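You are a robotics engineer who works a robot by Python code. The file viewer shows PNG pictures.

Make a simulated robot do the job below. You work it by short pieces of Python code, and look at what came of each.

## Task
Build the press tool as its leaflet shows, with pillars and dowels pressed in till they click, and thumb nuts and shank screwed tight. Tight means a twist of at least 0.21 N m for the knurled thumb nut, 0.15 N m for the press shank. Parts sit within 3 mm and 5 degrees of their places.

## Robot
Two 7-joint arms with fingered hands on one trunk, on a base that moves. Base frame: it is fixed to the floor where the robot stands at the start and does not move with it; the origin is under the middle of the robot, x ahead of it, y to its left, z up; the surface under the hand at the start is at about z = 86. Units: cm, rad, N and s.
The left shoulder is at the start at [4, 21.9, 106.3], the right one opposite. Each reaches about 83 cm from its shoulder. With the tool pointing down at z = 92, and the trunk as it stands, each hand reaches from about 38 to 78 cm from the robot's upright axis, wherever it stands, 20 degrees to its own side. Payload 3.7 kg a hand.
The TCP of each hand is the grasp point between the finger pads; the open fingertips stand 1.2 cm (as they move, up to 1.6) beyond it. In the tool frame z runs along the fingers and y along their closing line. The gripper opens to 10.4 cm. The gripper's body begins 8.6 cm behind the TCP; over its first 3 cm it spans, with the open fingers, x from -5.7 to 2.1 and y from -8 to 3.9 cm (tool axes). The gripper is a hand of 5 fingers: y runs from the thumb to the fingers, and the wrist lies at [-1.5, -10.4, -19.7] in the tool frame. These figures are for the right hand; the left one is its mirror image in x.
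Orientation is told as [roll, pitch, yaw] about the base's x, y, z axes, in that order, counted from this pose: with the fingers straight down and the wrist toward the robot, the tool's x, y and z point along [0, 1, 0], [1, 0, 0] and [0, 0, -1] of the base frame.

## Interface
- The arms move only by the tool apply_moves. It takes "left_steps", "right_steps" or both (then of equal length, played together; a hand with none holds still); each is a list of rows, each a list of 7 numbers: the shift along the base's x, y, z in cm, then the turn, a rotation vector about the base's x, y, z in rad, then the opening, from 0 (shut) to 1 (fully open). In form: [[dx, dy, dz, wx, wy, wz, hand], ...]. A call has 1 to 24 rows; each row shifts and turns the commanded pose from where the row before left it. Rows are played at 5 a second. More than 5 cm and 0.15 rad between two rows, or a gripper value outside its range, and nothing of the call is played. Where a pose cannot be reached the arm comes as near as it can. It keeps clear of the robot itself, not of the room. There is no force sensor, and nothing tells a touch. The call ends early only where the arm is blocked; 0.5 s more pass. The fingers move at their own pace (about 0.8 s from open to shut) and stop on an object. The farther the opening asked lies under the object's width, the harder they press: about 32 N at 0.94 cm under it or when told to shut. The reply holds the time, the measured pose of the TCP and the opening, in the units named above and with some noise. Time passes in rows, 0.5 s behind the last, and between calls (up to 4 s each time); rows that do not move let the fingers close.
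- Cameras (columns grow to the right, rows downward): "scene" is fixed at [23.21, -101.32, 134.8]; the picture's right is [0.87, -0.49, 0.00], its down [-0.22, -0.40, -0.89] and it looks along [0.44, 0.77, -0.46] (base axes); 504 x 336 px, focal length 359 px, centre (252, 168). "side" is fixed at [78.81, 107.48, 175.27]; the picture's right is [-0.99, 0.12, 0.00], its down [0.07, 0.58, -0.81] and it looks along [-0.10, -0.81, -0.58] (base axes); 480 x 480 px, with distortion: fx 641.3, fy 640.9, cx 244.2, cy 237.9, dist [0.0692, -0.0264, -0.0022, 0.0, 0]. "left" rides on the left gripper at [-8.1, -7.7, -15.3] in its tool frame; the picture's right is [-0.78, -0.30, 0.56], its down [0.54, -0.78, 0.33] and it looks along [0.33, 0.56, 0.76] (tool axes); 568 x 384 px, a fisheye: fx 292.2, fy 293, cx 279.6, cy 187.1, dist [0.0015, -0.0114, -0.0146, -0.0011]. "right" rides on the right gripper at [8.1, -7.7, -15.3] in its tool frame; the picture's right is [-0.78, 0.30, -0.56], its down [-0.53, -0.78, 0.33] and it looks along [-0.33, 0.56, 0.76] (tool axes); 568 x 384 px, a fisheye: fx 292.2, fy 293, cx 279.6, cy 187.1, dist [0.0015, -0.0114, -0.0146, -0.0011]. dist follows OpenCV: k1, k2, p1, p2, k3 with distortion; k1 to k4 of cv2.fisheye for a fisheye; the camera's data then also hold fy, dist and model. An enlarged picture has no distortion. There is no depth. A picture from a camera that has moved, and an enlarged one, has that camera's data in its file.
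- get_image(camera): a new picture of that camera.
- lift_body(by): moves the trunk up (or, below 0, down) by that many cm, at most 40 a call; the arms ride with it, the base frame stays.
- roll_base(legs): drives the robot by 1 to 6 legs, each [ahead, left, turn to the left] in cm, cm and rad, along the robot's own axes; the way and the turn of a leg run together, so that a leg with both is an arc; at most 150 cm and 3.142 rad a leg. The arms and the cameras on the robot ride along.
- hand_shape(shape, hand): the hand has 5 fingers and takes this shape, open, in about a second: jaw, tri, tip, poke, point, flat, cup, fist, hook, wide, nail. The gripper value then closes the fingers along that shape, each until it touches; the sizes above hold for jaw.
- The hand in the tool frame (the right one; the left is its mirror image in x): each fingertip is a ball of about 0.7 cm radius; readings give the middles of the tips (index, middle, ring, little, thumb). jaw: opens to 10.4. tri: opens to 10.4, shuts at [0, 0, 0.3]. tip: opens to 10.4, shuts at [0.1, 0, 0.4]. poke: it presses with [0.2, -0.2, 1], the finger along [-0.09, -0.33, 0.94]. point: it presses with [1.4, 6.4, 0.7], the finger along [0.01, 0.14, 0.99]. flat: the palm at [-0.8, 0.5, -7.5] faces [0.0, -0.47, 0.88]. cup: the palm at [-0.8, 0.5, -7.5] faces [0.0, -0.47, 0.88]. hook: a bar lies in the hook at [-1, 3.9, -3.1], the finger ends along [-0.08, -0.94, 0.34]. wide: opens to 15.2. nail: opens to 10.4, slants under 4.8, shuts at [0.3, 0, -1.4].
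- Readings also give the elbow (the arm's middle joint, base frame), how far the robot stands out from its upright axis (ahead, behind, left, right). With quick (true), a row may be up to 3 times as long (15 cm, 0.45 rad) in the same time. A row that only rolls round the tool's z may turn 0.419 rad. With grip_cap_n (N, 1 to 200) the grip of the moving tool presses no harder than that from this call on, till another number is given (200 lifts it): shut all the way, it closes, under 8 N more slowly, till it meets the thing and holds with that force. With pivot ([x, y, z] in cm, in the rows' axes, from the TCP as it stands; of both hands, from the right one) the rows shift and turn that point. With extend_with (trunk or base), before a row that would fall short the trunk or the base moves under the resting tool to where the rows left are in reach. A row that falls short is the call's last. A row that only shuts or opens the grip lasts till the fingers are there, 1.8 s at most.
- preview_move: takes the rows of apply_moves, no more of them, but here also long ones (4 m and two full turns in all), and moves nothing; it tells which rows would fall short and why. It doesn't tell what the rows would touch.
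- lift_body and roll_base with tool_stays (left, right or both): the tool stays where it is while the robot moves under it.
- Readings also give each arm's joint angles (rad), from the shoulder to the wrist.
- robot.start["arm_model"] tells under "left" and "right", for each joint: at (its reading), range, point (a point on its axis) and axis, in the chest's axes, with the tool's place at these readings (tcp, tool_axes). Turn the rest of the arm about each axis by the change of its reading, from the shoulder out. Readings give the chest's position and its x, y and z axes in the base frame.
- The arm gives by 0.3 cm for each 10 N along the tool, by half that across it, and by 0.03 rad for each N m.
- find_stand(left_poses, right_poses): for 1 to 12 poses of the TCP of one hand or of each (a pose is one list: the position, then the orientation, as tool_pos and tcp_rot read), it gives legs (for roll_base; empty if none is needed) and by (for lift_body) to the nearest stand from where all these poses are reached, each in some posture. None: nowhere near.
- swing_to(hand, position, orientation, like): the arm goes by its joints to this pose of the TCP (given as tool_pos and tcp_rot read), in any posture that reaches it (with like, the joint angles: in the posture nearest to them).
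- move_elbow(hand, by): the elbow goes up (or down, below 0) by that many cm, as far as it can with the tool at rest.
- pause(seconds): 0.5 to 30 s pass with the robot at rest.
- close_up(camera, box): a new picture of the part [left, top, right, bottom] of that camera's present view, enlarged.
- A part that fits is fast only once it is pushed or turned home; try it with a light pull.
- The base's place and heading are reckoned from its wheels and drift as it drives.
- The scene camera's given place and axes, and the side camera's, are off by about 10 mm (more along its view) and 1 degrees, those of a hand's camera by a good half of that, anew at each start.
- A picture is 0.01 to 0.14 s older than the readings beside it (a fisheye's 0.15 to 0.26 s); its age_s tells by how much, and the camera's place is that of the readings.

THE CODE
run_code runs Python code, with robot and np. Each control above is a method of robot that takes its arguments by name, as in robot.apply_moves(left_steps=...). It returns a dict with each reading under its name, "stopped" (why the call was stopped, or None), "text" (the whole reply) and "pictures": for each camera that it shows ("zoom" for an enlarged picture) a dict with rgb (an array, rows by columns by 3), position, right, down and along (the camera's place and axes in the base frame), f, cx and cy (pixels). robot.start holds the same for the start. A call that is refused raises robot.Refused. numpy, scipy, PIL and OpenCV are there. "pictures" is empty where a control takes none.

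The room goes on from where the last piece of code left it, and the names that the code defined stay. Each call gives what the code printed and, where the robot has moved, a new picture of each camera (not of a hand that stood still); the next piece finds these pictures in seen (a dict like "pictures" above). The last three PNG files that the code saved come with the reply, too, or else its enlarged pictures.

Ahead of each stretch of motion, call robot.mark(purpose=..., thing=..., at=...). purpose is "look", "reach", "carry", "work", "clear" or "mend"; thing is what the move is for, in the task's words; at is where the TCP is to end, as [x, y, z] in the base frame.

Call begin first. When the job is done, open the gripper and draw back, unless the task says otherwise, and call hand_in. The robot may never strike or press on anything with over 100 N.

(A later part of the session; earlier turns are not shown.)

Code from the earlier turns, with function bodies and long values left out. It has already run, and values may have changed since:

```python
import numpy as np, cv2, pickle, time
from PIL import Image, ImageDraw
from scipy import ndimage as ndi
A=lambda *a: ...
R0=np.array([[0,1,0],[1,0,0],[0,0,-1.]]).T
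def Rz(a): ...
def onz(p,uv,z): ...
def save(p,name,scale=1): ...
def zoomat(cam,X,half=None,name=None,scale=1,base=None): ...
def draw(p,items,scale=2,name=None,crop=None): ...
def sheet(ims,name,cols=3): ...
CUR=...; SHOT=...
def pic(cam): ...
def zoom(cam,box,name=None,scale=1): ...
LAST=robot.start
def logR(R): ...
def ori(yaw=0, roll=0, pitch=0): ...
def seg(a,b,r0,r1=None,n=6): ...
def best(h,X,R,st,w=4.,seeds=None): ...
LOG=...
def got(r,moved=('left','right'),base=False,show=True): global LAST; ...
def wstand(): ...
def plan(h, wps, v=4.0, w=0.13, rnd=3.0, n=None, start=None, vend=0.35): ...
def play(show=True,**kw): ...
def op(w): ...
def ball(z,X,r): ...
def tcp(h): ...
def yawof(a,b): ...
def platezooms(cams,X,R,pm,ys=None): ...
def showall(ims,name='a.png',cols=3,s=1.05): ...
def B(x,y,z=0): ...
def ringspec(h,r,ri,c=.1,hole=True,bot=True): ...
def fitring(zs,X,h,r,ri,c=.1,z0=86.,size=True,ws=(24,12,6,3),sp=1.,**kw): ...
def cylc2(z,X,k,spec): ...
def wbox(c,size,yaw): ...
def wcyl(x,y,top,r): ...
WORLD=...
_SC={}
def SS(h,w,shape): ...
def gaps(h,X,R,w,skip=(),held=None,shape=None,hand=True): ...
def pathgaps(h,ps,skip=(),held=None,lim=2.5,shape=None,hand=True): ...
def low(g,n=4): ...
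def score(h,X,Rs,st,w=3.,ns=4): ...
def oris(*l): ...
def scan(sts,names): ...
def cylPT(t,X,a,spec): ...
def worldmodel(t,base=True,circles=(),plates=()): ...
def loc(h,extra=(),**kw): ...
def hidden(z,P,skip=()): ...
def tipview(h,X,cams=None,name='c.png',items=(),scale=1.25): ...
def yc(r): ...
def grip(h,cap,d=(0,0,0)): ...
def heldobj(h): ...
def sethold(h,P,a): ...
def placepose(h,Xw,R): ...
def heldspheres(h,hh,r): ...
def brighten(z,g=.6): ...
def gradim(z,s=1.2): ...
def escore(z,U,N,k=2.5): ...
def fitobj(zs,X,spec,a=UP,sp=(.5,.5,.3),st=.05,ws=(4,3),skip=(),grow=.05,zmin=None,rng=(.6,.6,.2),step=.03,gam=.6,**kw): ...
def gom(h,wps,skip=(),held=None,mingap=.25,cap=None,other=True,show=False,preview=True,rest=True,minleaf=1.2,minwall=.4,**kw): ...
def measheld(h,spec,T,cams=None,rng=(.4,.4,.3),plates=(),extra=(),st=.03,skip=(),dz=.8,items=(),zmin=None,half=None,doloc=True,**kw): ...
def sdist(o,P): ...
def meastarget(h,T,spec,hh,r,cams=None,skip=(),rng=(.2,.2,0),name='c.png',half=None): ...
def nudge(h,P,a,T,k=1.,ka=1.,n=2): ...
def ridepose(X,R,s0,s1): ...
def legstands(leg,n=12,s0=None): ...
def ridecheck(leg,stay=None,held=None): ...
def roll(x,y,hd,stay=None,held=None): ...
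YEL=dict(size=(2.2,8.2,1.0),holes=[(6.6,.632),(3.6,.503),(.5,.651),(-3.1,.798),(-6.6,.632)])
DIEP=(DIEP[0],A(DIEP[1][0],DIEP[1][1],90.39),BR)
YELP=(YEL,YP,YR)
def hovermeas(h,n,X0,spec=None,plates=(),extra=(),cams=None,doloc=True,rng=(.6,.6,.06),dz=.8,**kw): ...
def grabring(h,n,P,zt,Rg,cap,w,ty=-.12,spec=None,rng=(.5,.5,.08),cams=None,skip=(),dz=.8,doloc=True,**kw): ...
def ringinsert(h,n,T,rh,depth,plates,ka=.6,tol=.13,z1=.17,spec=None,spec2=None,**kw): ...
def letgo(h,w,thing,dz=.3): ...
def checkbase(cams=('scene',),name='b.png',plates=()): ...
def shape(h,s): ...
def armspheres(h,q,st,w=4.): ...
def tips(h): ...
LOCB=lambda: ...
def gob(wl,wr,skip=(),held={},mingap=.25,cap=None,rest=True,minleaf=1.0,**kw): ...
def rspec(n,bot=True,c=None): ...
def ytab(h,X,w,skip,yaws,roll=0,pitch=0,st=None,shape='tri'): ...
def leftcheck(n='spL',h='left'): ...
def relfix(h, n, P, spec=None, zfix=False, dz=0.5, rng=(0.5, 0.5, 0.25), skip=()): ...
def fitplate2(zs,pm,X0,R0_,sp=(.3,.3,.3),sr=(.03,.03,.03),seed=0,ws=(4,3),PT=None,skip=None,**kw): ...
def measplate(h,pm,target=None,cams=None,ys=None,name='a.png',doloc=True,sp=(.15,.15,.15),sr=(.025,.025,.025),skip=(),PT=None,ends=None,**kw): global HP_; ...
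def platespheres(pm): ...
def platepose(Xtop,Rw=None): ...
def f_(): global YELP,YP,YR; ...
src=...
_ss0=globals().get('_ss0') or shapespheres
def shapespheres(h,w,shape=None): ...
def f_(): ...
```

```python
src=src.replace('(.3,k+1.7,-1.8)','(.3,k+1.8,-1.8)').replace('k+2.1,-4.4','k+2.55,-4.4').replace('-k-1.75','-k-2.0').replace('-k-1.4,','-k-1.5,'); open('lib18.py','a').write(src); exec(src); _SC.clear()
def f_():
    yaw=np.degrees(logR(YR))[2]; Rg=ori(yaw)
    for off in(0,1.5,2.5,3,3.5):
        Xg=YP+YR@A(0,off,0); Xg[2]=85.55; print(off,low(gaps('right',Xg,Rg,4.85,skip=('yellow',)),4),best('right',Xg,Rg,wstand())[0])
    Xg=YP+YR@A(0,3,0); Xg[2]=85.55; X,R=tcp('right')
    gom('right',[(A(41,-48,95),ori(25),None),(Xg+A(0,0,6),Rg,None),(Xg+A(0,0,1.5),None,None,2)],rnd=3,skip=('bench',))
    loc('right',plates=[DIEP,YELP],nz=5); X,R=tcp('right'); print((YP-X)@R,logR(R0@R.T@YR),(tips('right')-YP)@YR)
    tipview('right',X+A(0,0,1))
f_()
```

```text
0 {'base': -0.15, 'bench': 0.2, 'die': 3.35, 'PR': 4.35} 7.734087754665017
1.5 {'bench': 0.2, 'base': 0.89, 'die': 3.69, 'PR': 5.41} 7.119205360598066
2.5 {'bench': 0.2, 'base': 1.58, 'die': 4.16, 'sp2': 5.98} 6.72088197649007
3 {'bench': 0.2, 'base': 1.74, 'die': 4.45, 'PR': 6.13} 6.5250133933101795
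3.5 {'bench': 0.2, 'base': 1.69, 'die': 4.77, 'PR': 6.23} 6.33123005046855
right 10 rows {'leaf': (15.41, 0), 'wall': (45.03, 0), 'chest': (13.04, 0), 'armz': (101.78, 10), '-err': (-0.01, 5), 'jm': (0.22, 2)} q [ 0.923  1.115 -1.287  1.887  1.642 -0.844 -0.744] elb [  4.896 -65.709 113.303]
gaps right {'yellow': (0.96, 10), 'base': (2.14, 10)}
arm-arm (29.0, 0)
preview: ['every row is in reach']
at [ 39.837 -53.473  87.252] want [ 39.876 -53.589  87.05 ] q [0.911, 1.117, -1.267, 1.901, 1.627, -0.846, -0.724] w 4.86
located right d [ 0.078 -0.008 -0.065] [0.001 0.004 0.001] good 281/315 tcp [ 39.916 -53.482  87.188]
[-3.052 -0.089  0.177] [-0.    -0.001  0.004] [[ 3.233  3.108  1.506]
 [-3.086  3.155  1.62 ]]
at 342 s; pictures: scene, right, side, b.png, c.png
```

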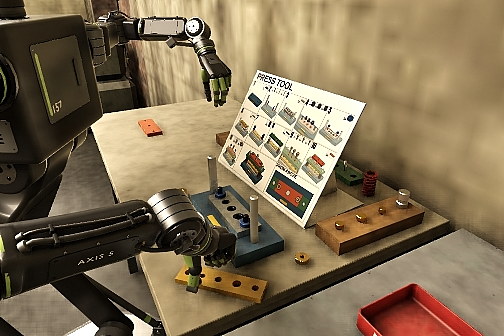

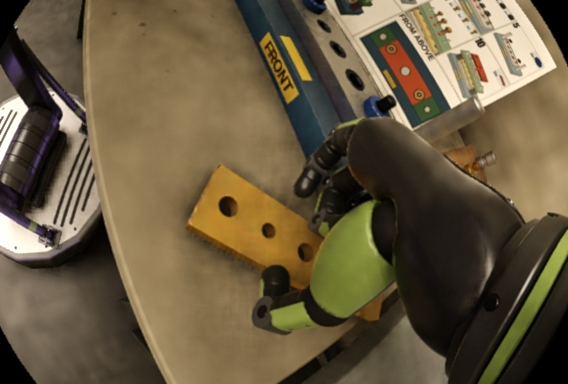

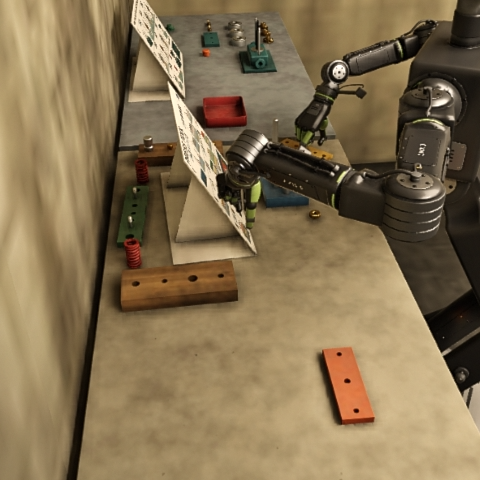

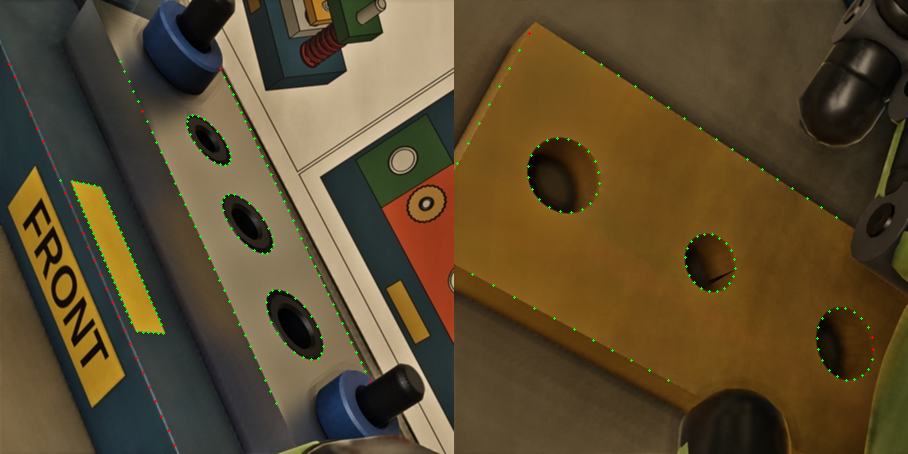

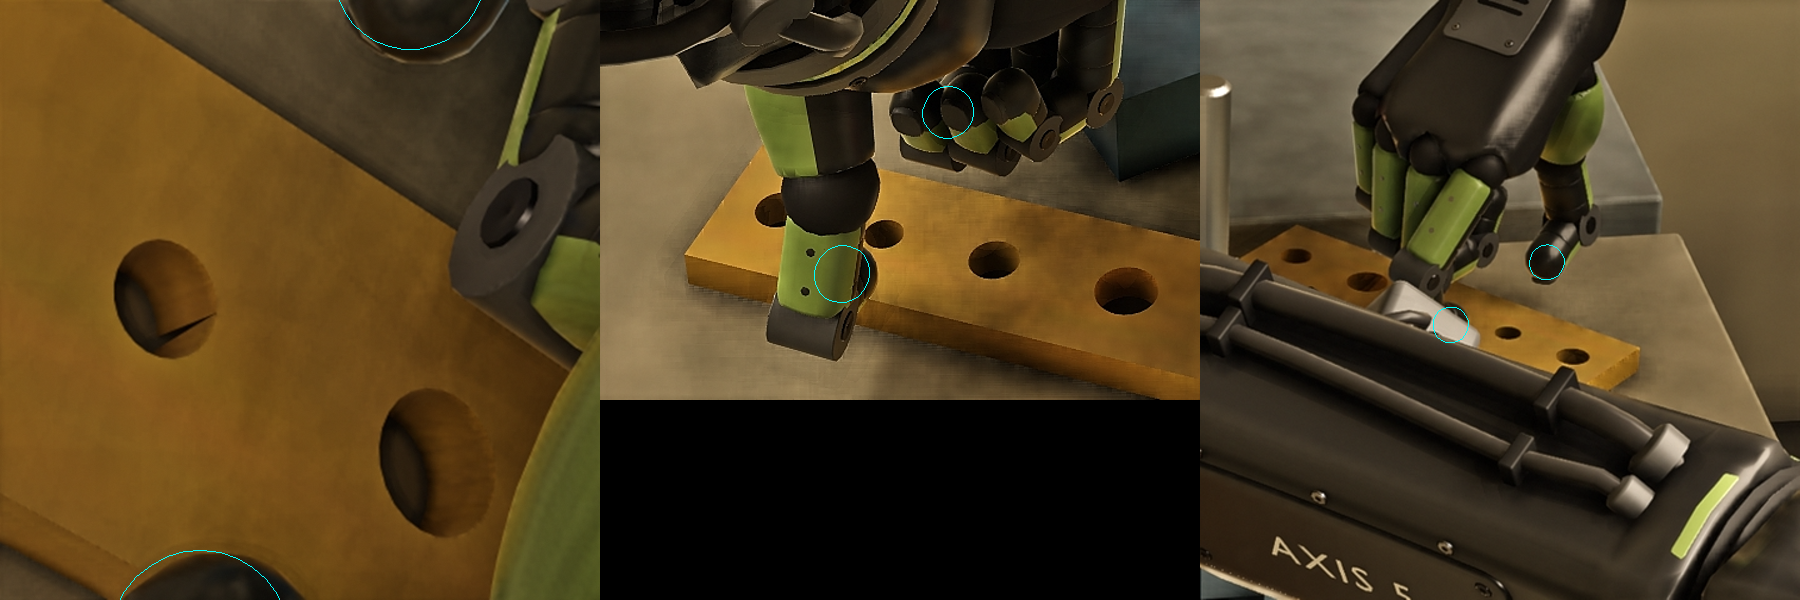

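```python
def f_():
    global HP_
    X,R=tcp('right'); d=YR@A(-.08,0,0); g=op(4.8)
    play(right=[[d[0],d[1],-.5,0,0,0,g],[0,0,-.55,0,0,0,g],[0,0,-.45,0,0,0,g],[0,0,-.3,0,0,0,g]],show=False)
    loc('right',plates=[DIEP,YELP],nz=5,name=None); X,R=tcp('right'); print((YP-X)@R,(tips('right')-YP)@YR,LAST['right_fingertips'])
    sh=SHOT[CUR['right']].copy(); grip('right',12); SHOT[CUR['right']]=sh; X,R=tcp('right'); HP_=dict(p=(YP-X)@R,R=R.T@YR)
    Xp,Rp=measplate('right',YEL,plates=[DIEP],doloc=False,sp=(.3,.3,.1),sr=(.02,.02,.03),ys={'right':[6.5,3],'scene':[3.5,-3.5]}); print((tips('right')-Xp)@Rp)
f_()
```

```text
located right d [ 0.031 -0.045 -0.001] [0.002 0.002 0.002] good 266/313 tcp [ 39.802 -53.425  85.425]
[-3.17  -0.043 -1.582] [[ 3.186  3.227 -0.254]
 [-3.134  3.273 -0.146]] [[0.07, 3.13, -1.33], [-0.79, -0.44, -4.72], [-2.57, -0.75, -5.46], [-3.57, -0.97, -6.28], [0.09, -3.19, -1.44]]
w 4.02 [[-0.01, 2.69, -1.36], [-0.96, -0.28, -5.61], [-2.51, -0.55, -6.3], [-3.67, -0.65, -6.81], [0.05, -2.69, -1.52]]
fit [-0.025 -0.021 -0.007  0.     0.     0.006] ['right 83/97', 'right 67/73', 'scene 115/116', 'scene 168/169']
held [-3.145 -0.056 -1.572] [ 0.001 -0.001  0.01 ] plate [ 41.888 -55.812  87.   ] rot [ 0.001 -0.     0.752]
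[[ 2.776  3.109 -0.218]
 [-2.603  3.22  -0.054]]
at 345 s; pictures: scene, right, side, a.png
```

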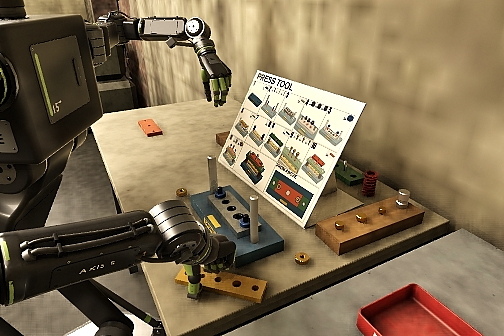

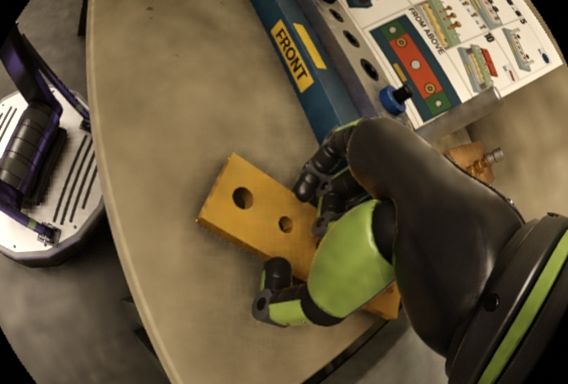

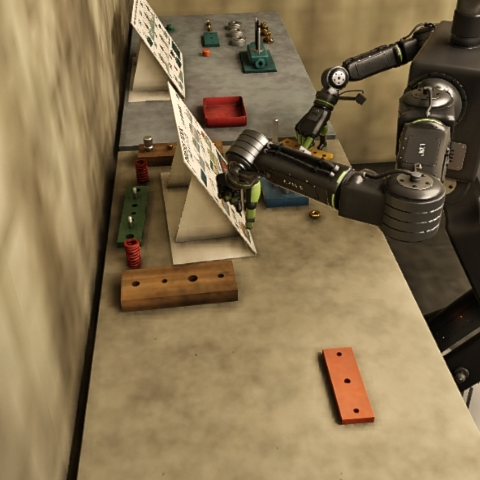

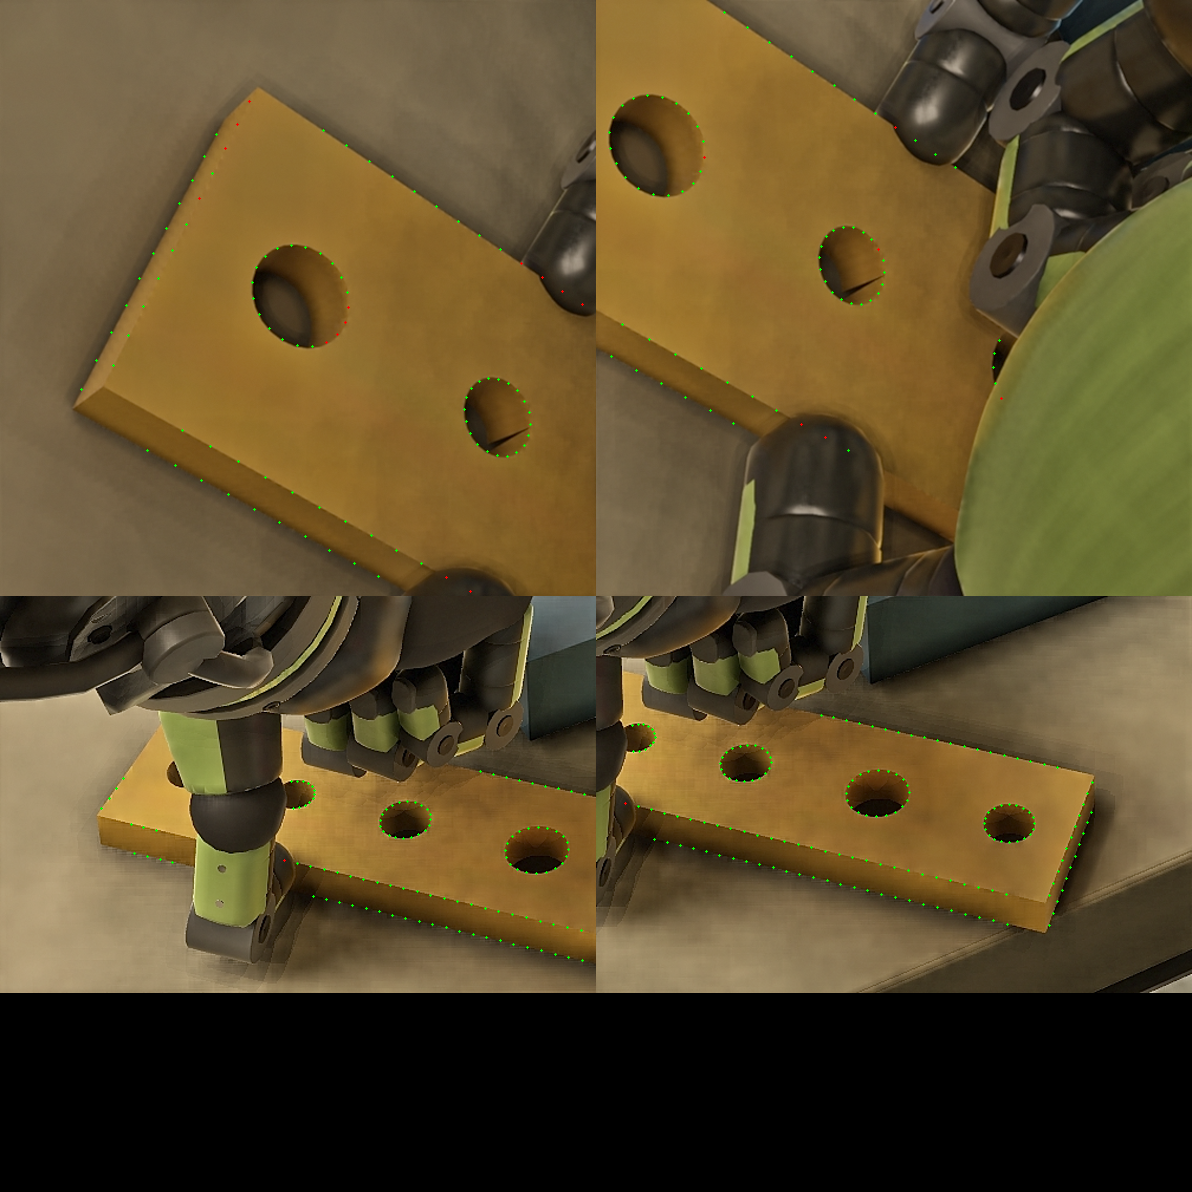

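```python
def f_():
    global YP,YR,YELP,HP_
    WORLD.pop('yellow'); Xp,Rp=platepose(A(39.6,-50.3,87.08),Rz(np.radians(33)))
    gom('right',[(Xp,Rp,None,1.2)],rnd=0,held=platespheres(YEL),skip=('bench',))
    YP,YR=measplate('right',YEL,plates=[DIEP],sp=(.3,.3,.1),sr=(.02,.02,.03),ys={'right':[6.5,3],'scene':[3.5,-3.5]}); print((tips('right')-YP)@YR,LAST['right_fingertips'],LAST['right_grip_width'])
f_()
```

```text
right 6 rows {'leaf': (20.41, 0), 'wall': (52.05, 0), 'chest': (14.53, 6), 'armz': (100.16, 0), '-err': (-0.0, 6), 'jm': (0.38, 6)} q [ 0.808  1.131 -1.321  2.129  1.173 -0.723 -0.179] elb [  3.544 -65.145 112.261]
gaps right {'base': (1.41, 1.3)}
arm-arm (32.2, 0)
preview: ['every row is in reach']
at [ 37.936 -47.719  85.456] want [ 37.96  -47.618  85.504] q [0.801, 1.134, -1.306, 2.133, 1.178, -0.73, -0.183] w 3.99
located right d [ 0.056  0.069 -0.008] [ 0.001  0.003 -0.002] good 159/184 tcp [ 37.993 -47.65   85.448]
fit [-0.016 -0.009 -0.071  0.    -0.    -0.006] ['right 85/97', 'right 63/73', 'scene 131/132', 'scene 182/182']
held [-3.144 -0.075 -1.501] [ 0.001 -0.001  0.004] plate [ 39.612 -50.348  86.946] rot [ 0.003 -0.001  0.569]
[[ 2.777  3.123 -0.148]
 [-2.662  3.355  0.038]] [[-0.01, 2.69, -1.36], [-0.97, -0.24, -5.83], [-2.47, -0.47, -6.51], [-3.73, -0.67, -6.96], [0.2, -2.75, -1.54]] 3.99
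at 348 s; pictures: scene, right, side, a.png
```

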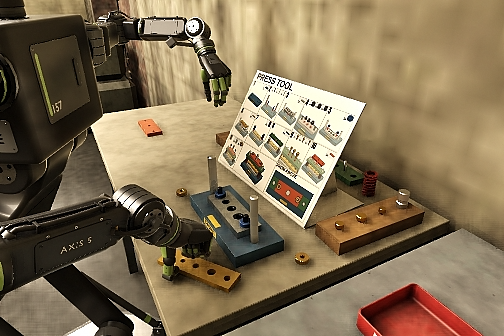

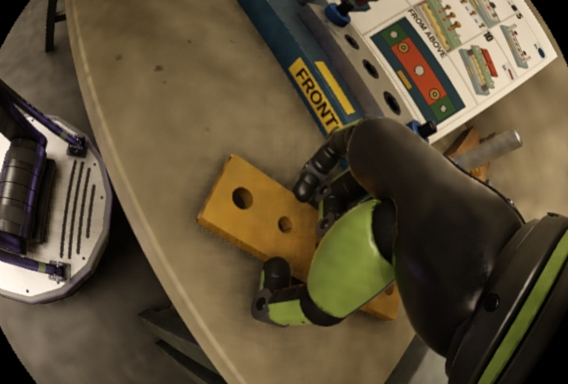

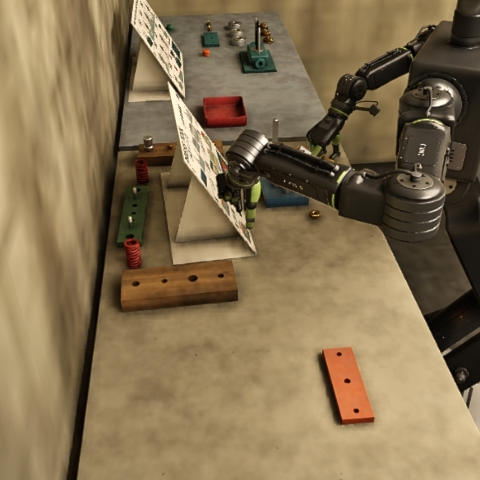

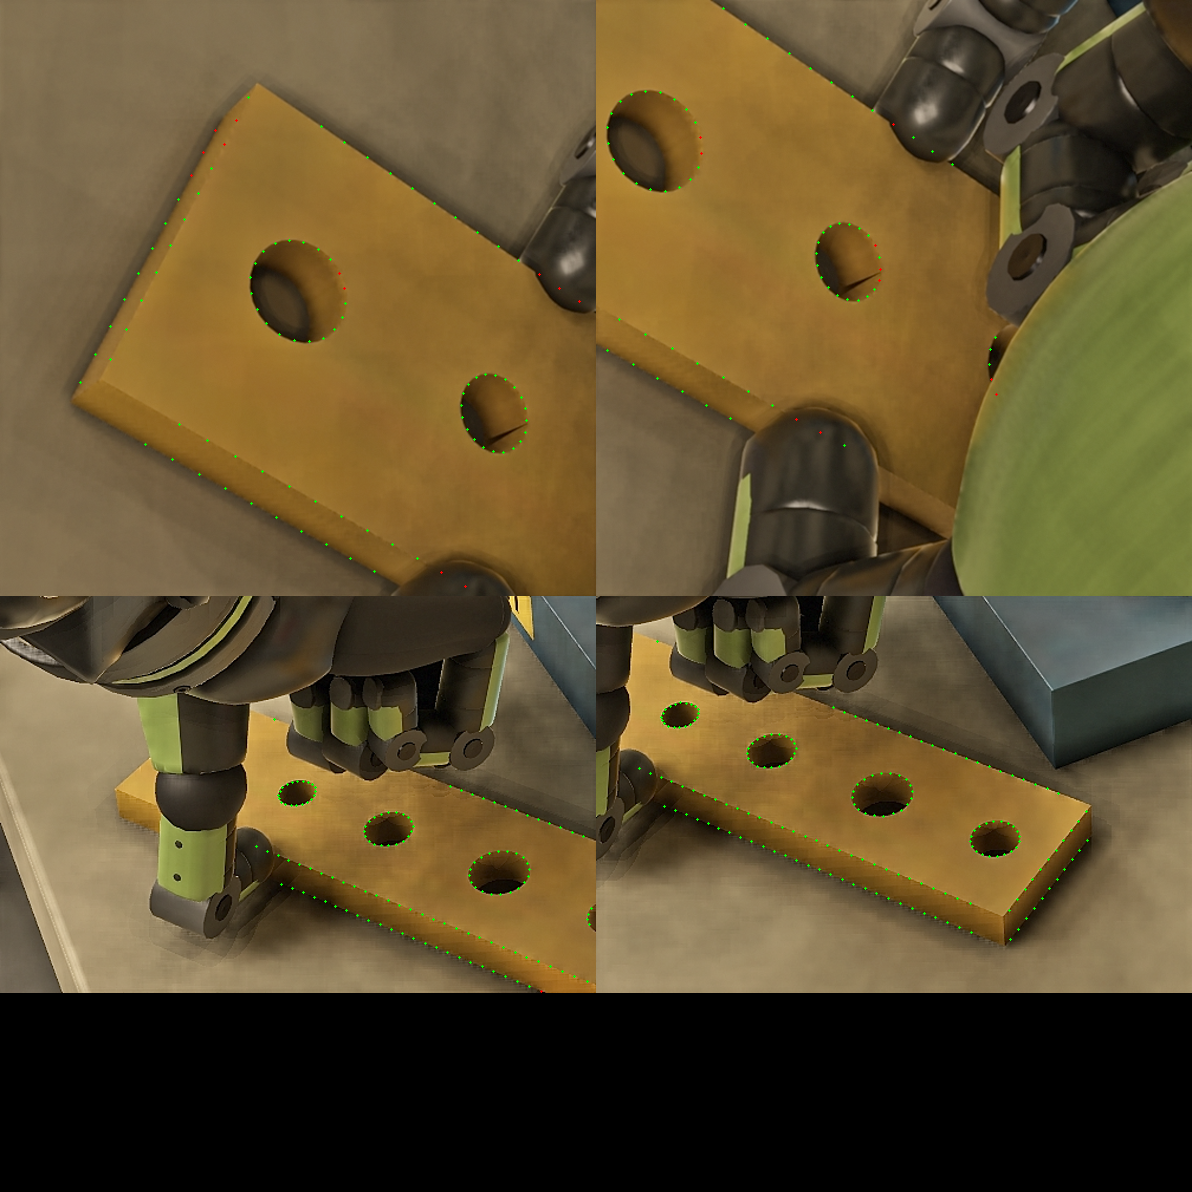

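```python
def f_():
    global HP_,YP,YR
    yaw=np.degrees(logR(YR))[2]; Rg=ori(yaw,0,-1.5); C=A(YP[0],YP[1],87.)+YR@A(0,.03,0); Xg=A(C[0],C[1],86.77)-Rg@A(.08,0,-1.4); X,R=tcp('right'); g=op(4.8)
    play(right=[[0,0,0,0,0,0,g],[0,0,0,0,0,0,g]],show=False,rest=False); 
    gom('right',[(X+A(0,0,.35)+.2*(Xg-X),None,None,1),(Xg+A(0,0,.45)-.15*(Xg-X),Rg,None,1.2),(Xg,None,None,.6)],rnd=.6,skip=('bench',),preview=False)
    loc('right',plates=[DIEP],name=None); X,R=tcp('right'); HP_=dict(p=(YP-X)@R,R=R.T@YR)
    YP,YR=measplate('right',YEL,doloc=False,sp=(.2,.2,.05),sr=(.01,.01,.02),ys={'right':[6.5,3],'scene':[3.5,-3.5]}); print((tips('right')-YP)@YR,LAST['right_fingertips'])
f_()
```

```text
right 4 rows {'leaf': (20.13, 4), 'wall': (52.82, 4), 'chest': (14.64, 0), 'armz': (99.82, 4), '-err': (-0.01, 4), 'jm': (0.39, 0)} q [ 0.826  1.121 -1.299  2.015  1.334 -0.695 -0.354] elb [  3.939 -65.217 112.317]
gaps right {'base': (1.43, 4)}
at [ 39.564 -50.296  85.344] want [ 39.669 -50.37   85.37 ] q [0.826, 1.124, -1.29, 2.025, 1.323, -0.705, -0.34] w 4.81
located right d [ 0.117 -0.024 -0.014] [ 0.001  0.    -0.001] good 191/211 tcp [ 39.682 -50.32   85.33 ]
fit [ 0.005 -0.035  0.022 -0.004 -0.001 -0.004] ['right 82/83', 'right 104/107', 'scene 92/95', 'scene 132/132']
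held [-0.019 -0.05  -1.64 ] [-0.001  0.022 -0.002] plate [ 39.617 -50.383  86.968] rot [-0.001 -0.002  0.565]
[[ 3.215  0.115 -0.209]
 [-3.214  0.122 -0.311]] [[0.09, 3.16, -1.36], [-0.92, -0.33, -4.64], [-2.54, -0.64, -5.56], [-3.62, -0.77, -6.22], [0.11, -3.27, -1.4]]
at 351 s; pictures: scene, right, side, a.png
```

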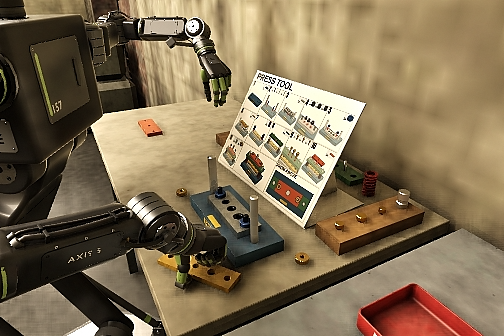

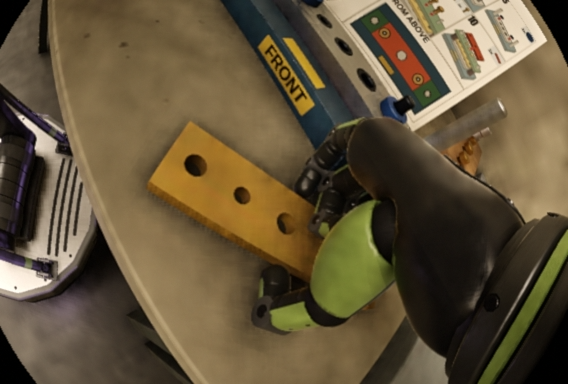

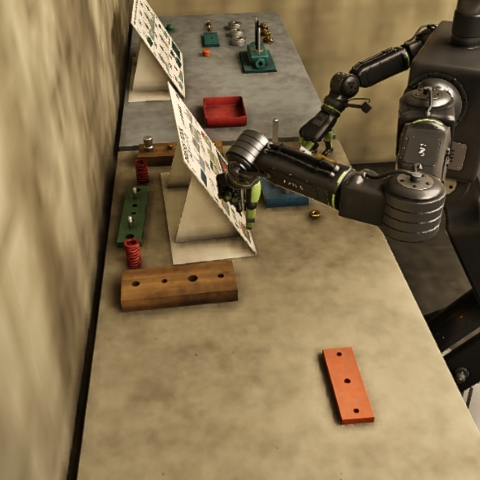

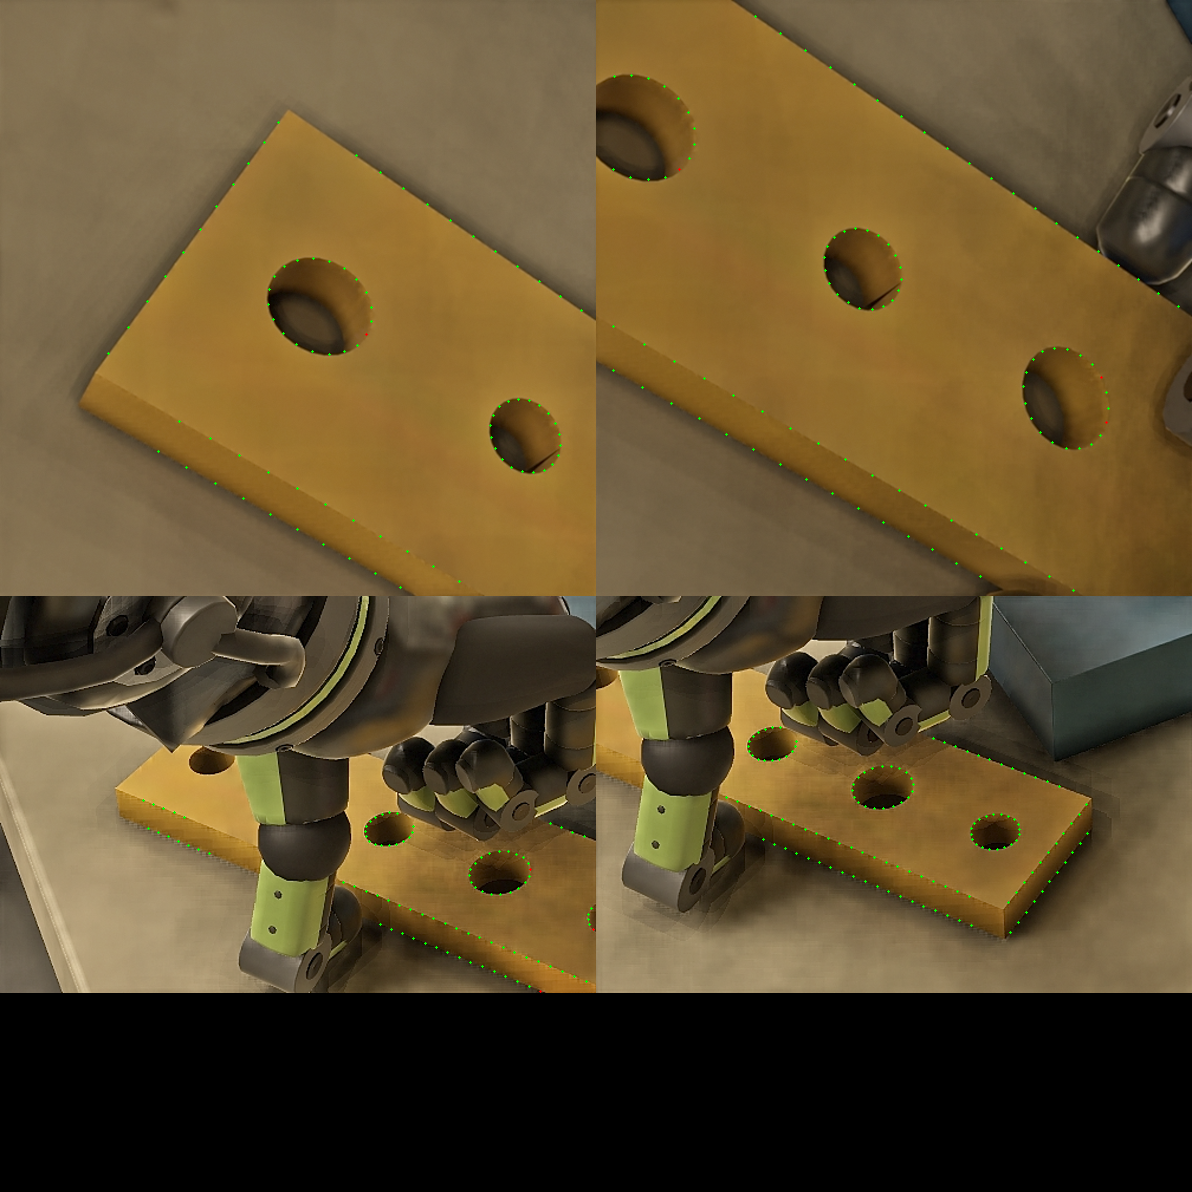

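```python
def yelmeas(target=None,**kw):
    Xp,Rp=measplate('right',YEL,target,plates=[DIEP],**{'sp':(.15,.15,.15),'sr':(.04,.04,.02),'ys':{'right':[6.5,3],'scene':[3.5,-3.5]},**kw}); print(' tips',(tips('right')-Xp)@Rp,LAST['right_fingertips'][0],LAST['right_fingertips'][4],LAST['right_grip_width']); return Xp,Rp
def f_():
    g=op(4.8); d=YR@A(0,-.06,0)
    play(right=[[d[0],d[1],-.22,0,0,0,g],[0,0,0,0,0,0,g],[0,0,0,0,0,0,0]],grip_cap_n=14,hold=1,show=False); HP_['p'][2]-=.1
    yelmeas(name='b.png')
    robot.mark(purpose='carry',thing='yellow stripper plate',at=list(map(float,B(0,0,2))))
    play(right=[[0,0,d,0,0,0,0] for d in(.3,.4,.4,.2)],show=False)
    yelmeas()
f_()
```

```text
located right d [-0.06  -0.042  0.011] [0.002 0.002 0.002] good 192/213 tcp [ 39.724 -50.394  85.16 ]
fit [-0.043  0.068  0.074  0.003 -0.001  0.001] ['right 81/83', 'right 99/104', 'scene 96/97', 'scene 130/131']
held [ 0.062 -0.049 -1.814] [ 0.001  0.02  -0.001] plate [ 39.616 -50.385  86.972] rot [-0.001 -0.002  0.565]
 tips [[ 2.677  0.17  -0.402]
 [-2.606  0.046 -0.325]] [0.23, 2.62, -1.36] [0.11, -2.66, -1.54] 4.04
located right d [0.137 0.003 0.062] [ 0.002 -0.    -0.   ] good 181/212 tcp [ 39.737 -50.396  86.206]
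fit [-0.056  0.007 -0.124 -0.026 -0.026  0.001] ['right 82/83', 'right 94/105', 'scene 95/96', 'scene 128/130']
held [ 0.097 -0.095 -1.691] [-0.036  0.011  0.001] plate [ 39.572 -50.388  87.894] rot [-0.031 -0.022  0.568]
 tips [[ 2.688  0.04  -0.269]
 [-2.563  0.022 -0.18 ]] [0.13, 2.59, -1.39] [0.11, -2.66, -1.54] 3.81
at 355 s; pictures: scene, right, side, b.png, a.png
```

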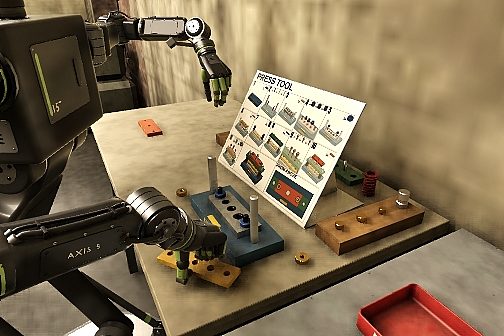

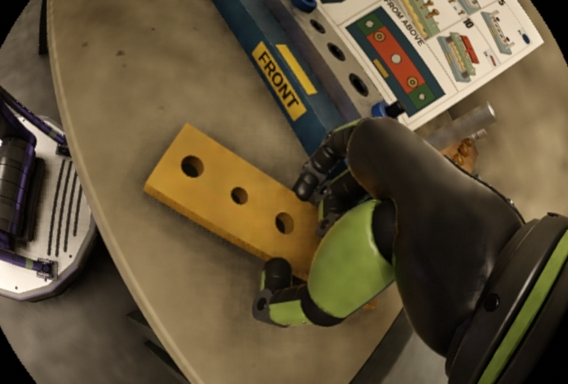

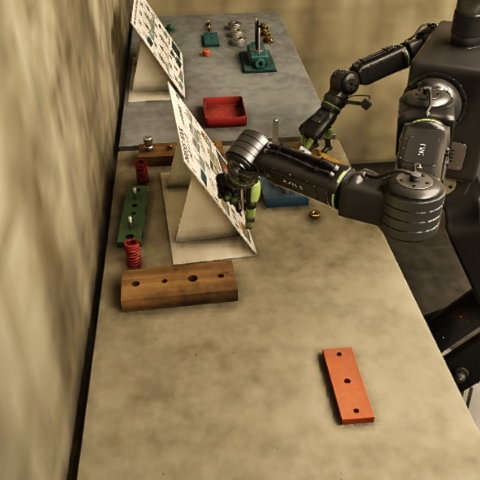

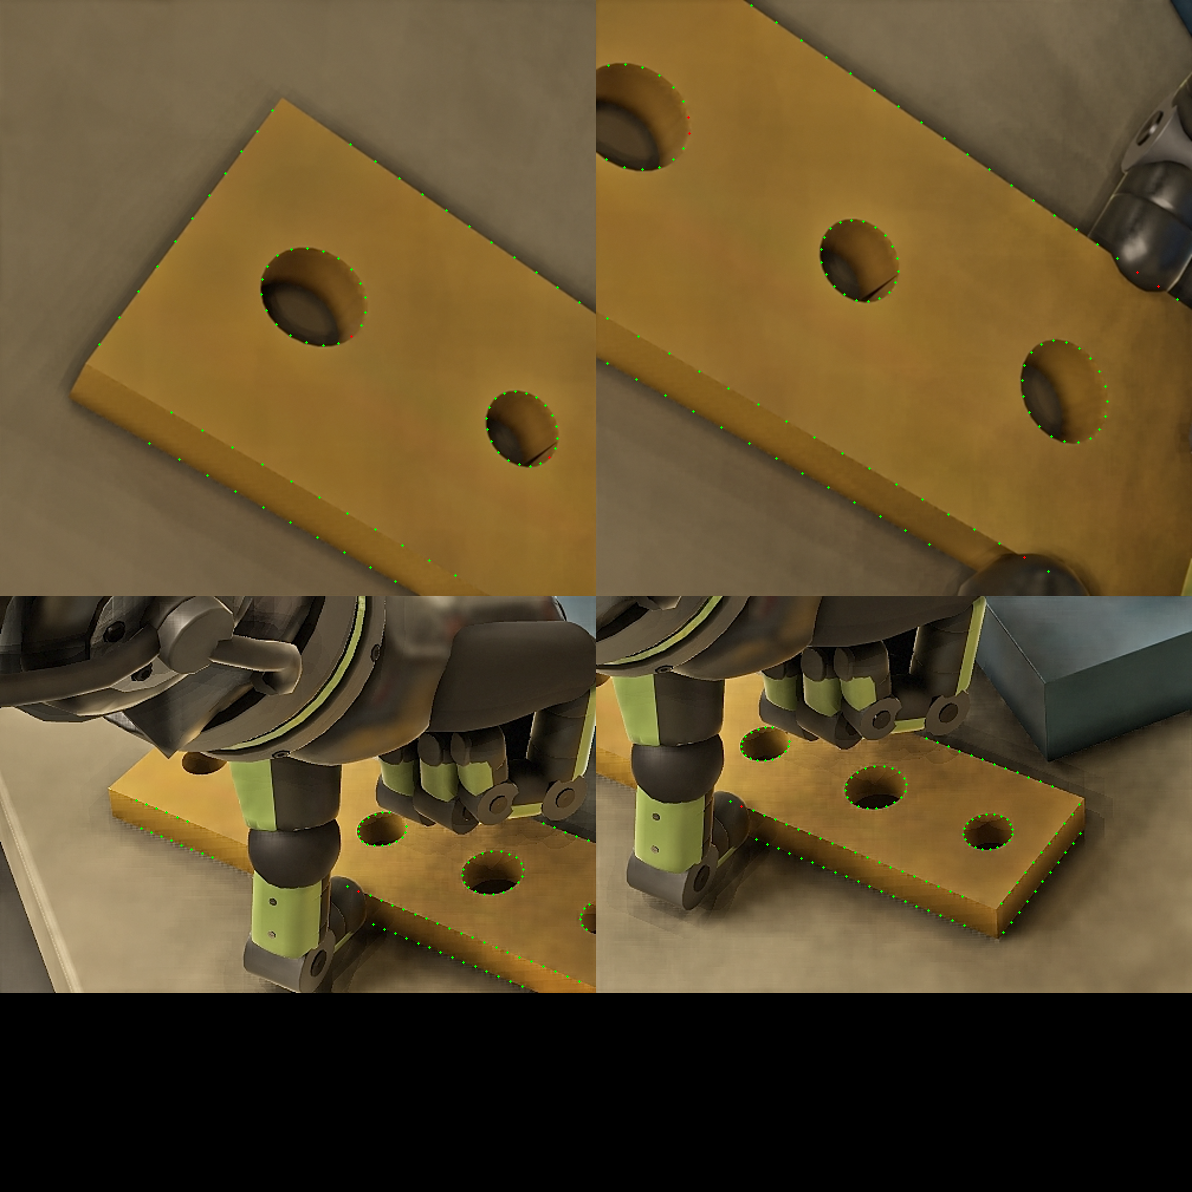

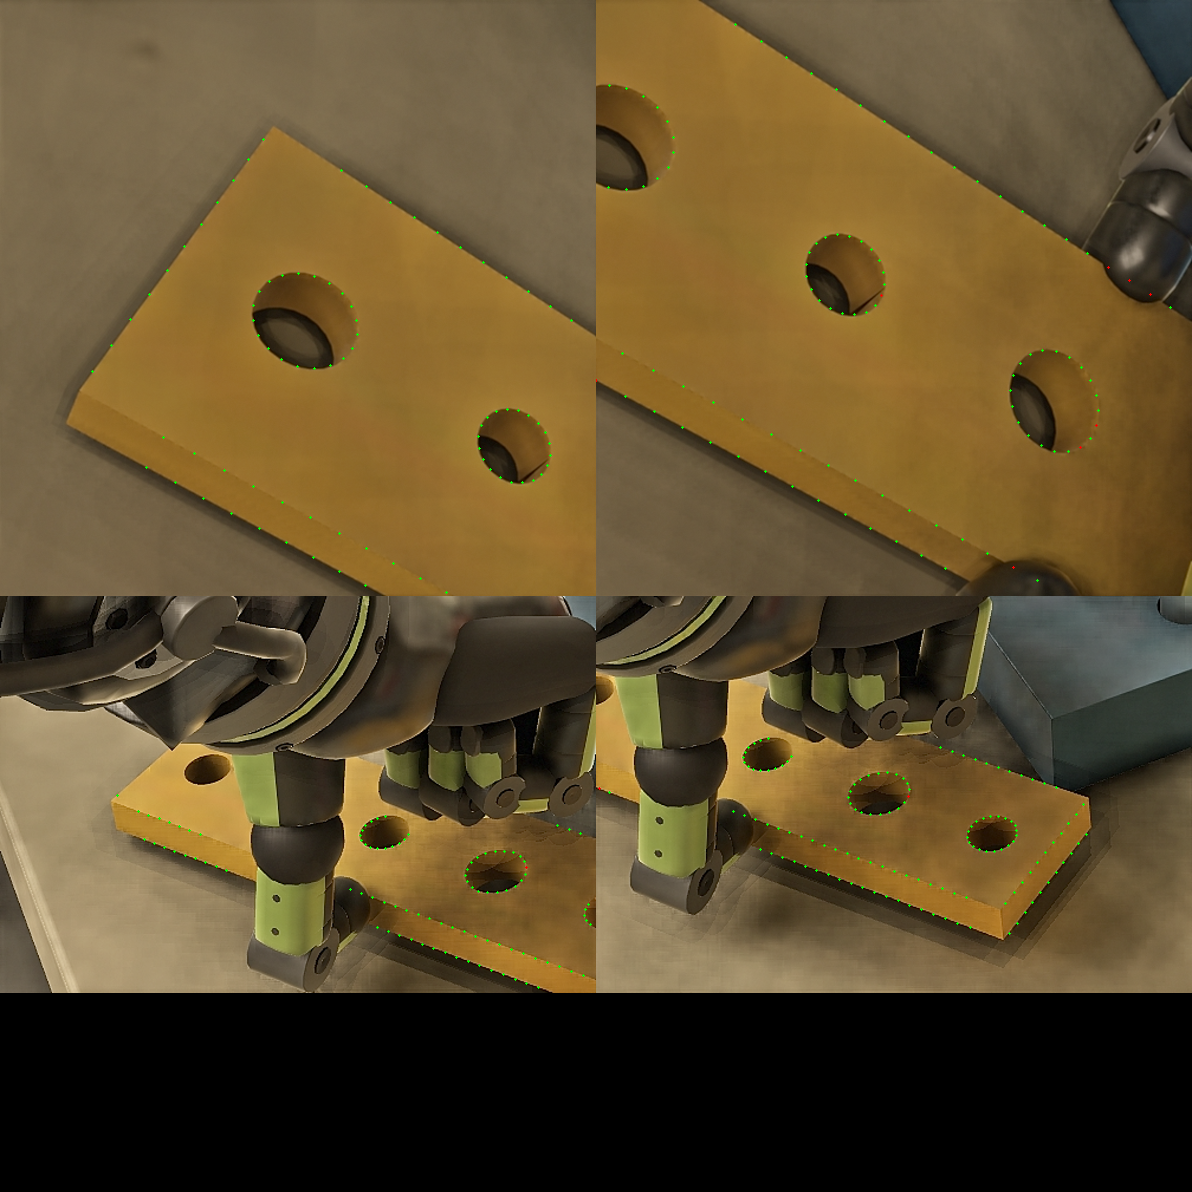

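```python
def f_():
    Xp,Rp=platepose(A(38.8,-40.5,88.1))
    gom('right',[(Xp,Rp,None,2)],rnd=0,held=platespheres(YEL),skip=('bench',),w=.1)
    yelmeas(B(0,0,4))
f_()
```

```text
right 7 rows {'leaf': (20.59, 0), 'wall': (52.73, 0), 'chest': (8.86, 7), 'armz': (99.06, 7), '-err': (-0.01, 0), 'jm': (0.13, 7)} q [ 0.558  0.901 -1.208  2.385  0.36  -1.178  0.877] elb [  6.121 -61.808 104.858]
gaps right {'base': (1.55, 1.3)}
arm-arm (31.7, 7)
preview: ['every row is in reach']
at [ 38.873 -40.769  86.728] want [ 38.914 -40.539  86.408] q [0.59, 0.902, -1.218, 2.395, 0.382, -1.197, 0.88] w 3.81
located right d [0.152 0.14  0.001] [ 0.002  0.002 -0.004] good 180/191 tcp [ 39.026 -40.629  86.728]
fit [ 0.045  0.003 -0.1   -0.001 -0.006  0.007] ['right 73/84', 'right 86/107', 'scene 89/109', 'scene 132/149']
held [ 0.099 -0.051 -1.591] [-0.037  0.006  0.009] plate [ 38.973 -40.58   88.322] rot [-0.005  0.003  0.008]
 ends [array([-12.932,  -0.23 ,  -5.488]), array([-12.829,  -0.23 ,  -5.42 ])]
 tips [[ 2.642  0.016 -0.185]
 [-2.609  0.036 -0.065]] [0.13, 2.59, -1.39] [0.11, -2.66, -1.54] 3.81
at 358 s; pictures: scene, right, side, a.png
```

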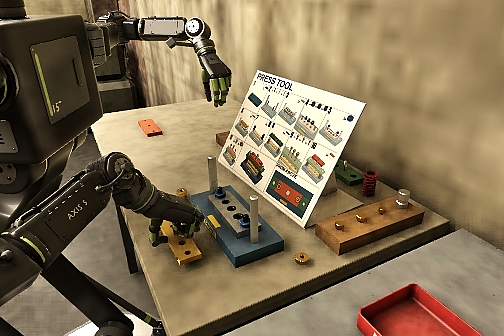

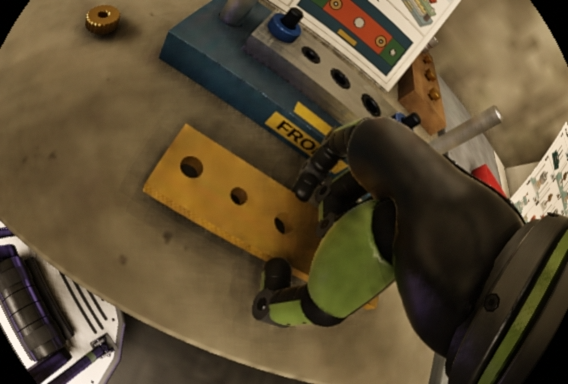

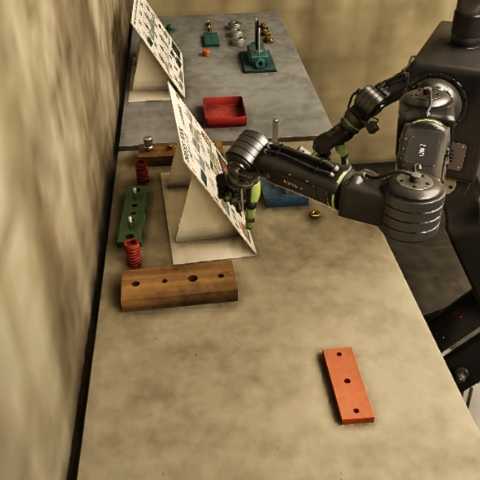

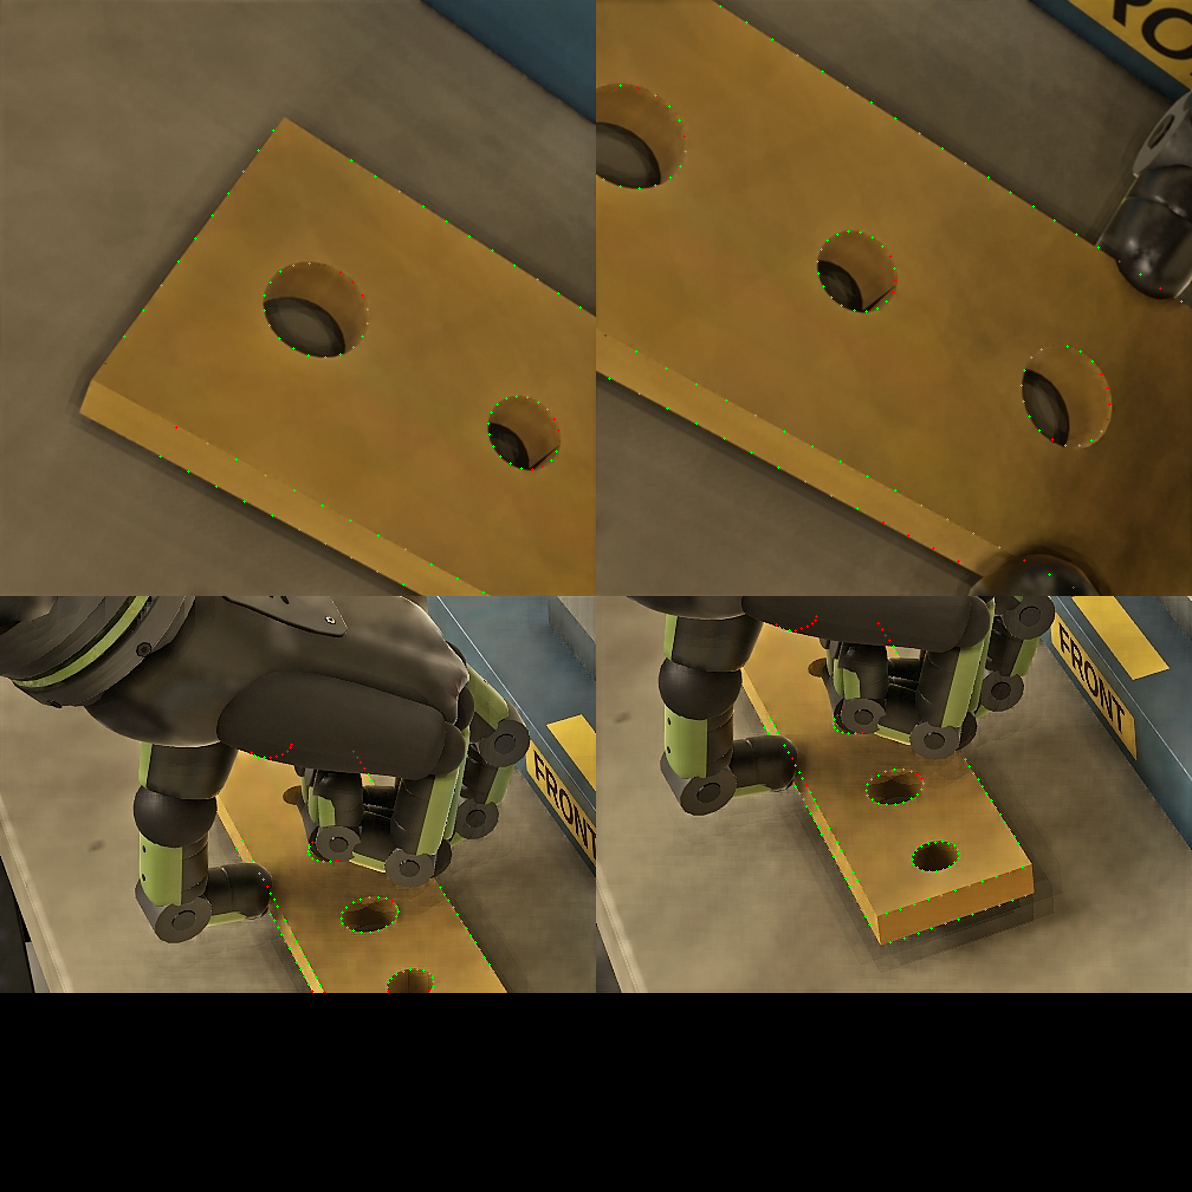

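```python
def creep(h,box,secs=3,name='a.png',n=2):
    Z=[zoom(h,box)]
    for i in range(n):
        got(robot.pause(seconds=secs),show=False); Z.append(zoom(h,box)); print(LAST['t'],LAST[h+'_grip_width'],LAST[h+'_fingertips'][0],LAST[h+'_fingertips'][4])
    g=[ndi.gaussian_filter(z['rgb'].astype(np.float32).mean(2),1) for z in Z]
    sheet([brighten(Z[0]),brighten(Z[-1]),Image.fromarray(np.clip(128+6*(g[-1]-g[0]),0,255).astype(np.uint8)).convert('RGB')],name,3); return Z
Zc=creep('right',[215,165,335,285])
```

```text
360.6 3.81 [0.13, 2.59, -1.39] [0.11, -2.66, -1.54]
363.6 3.71 [0.18, 2.7, -1.24] [0.24, -2.71, -1.51]
at 364 s; pictures: scene, side, a.png
```

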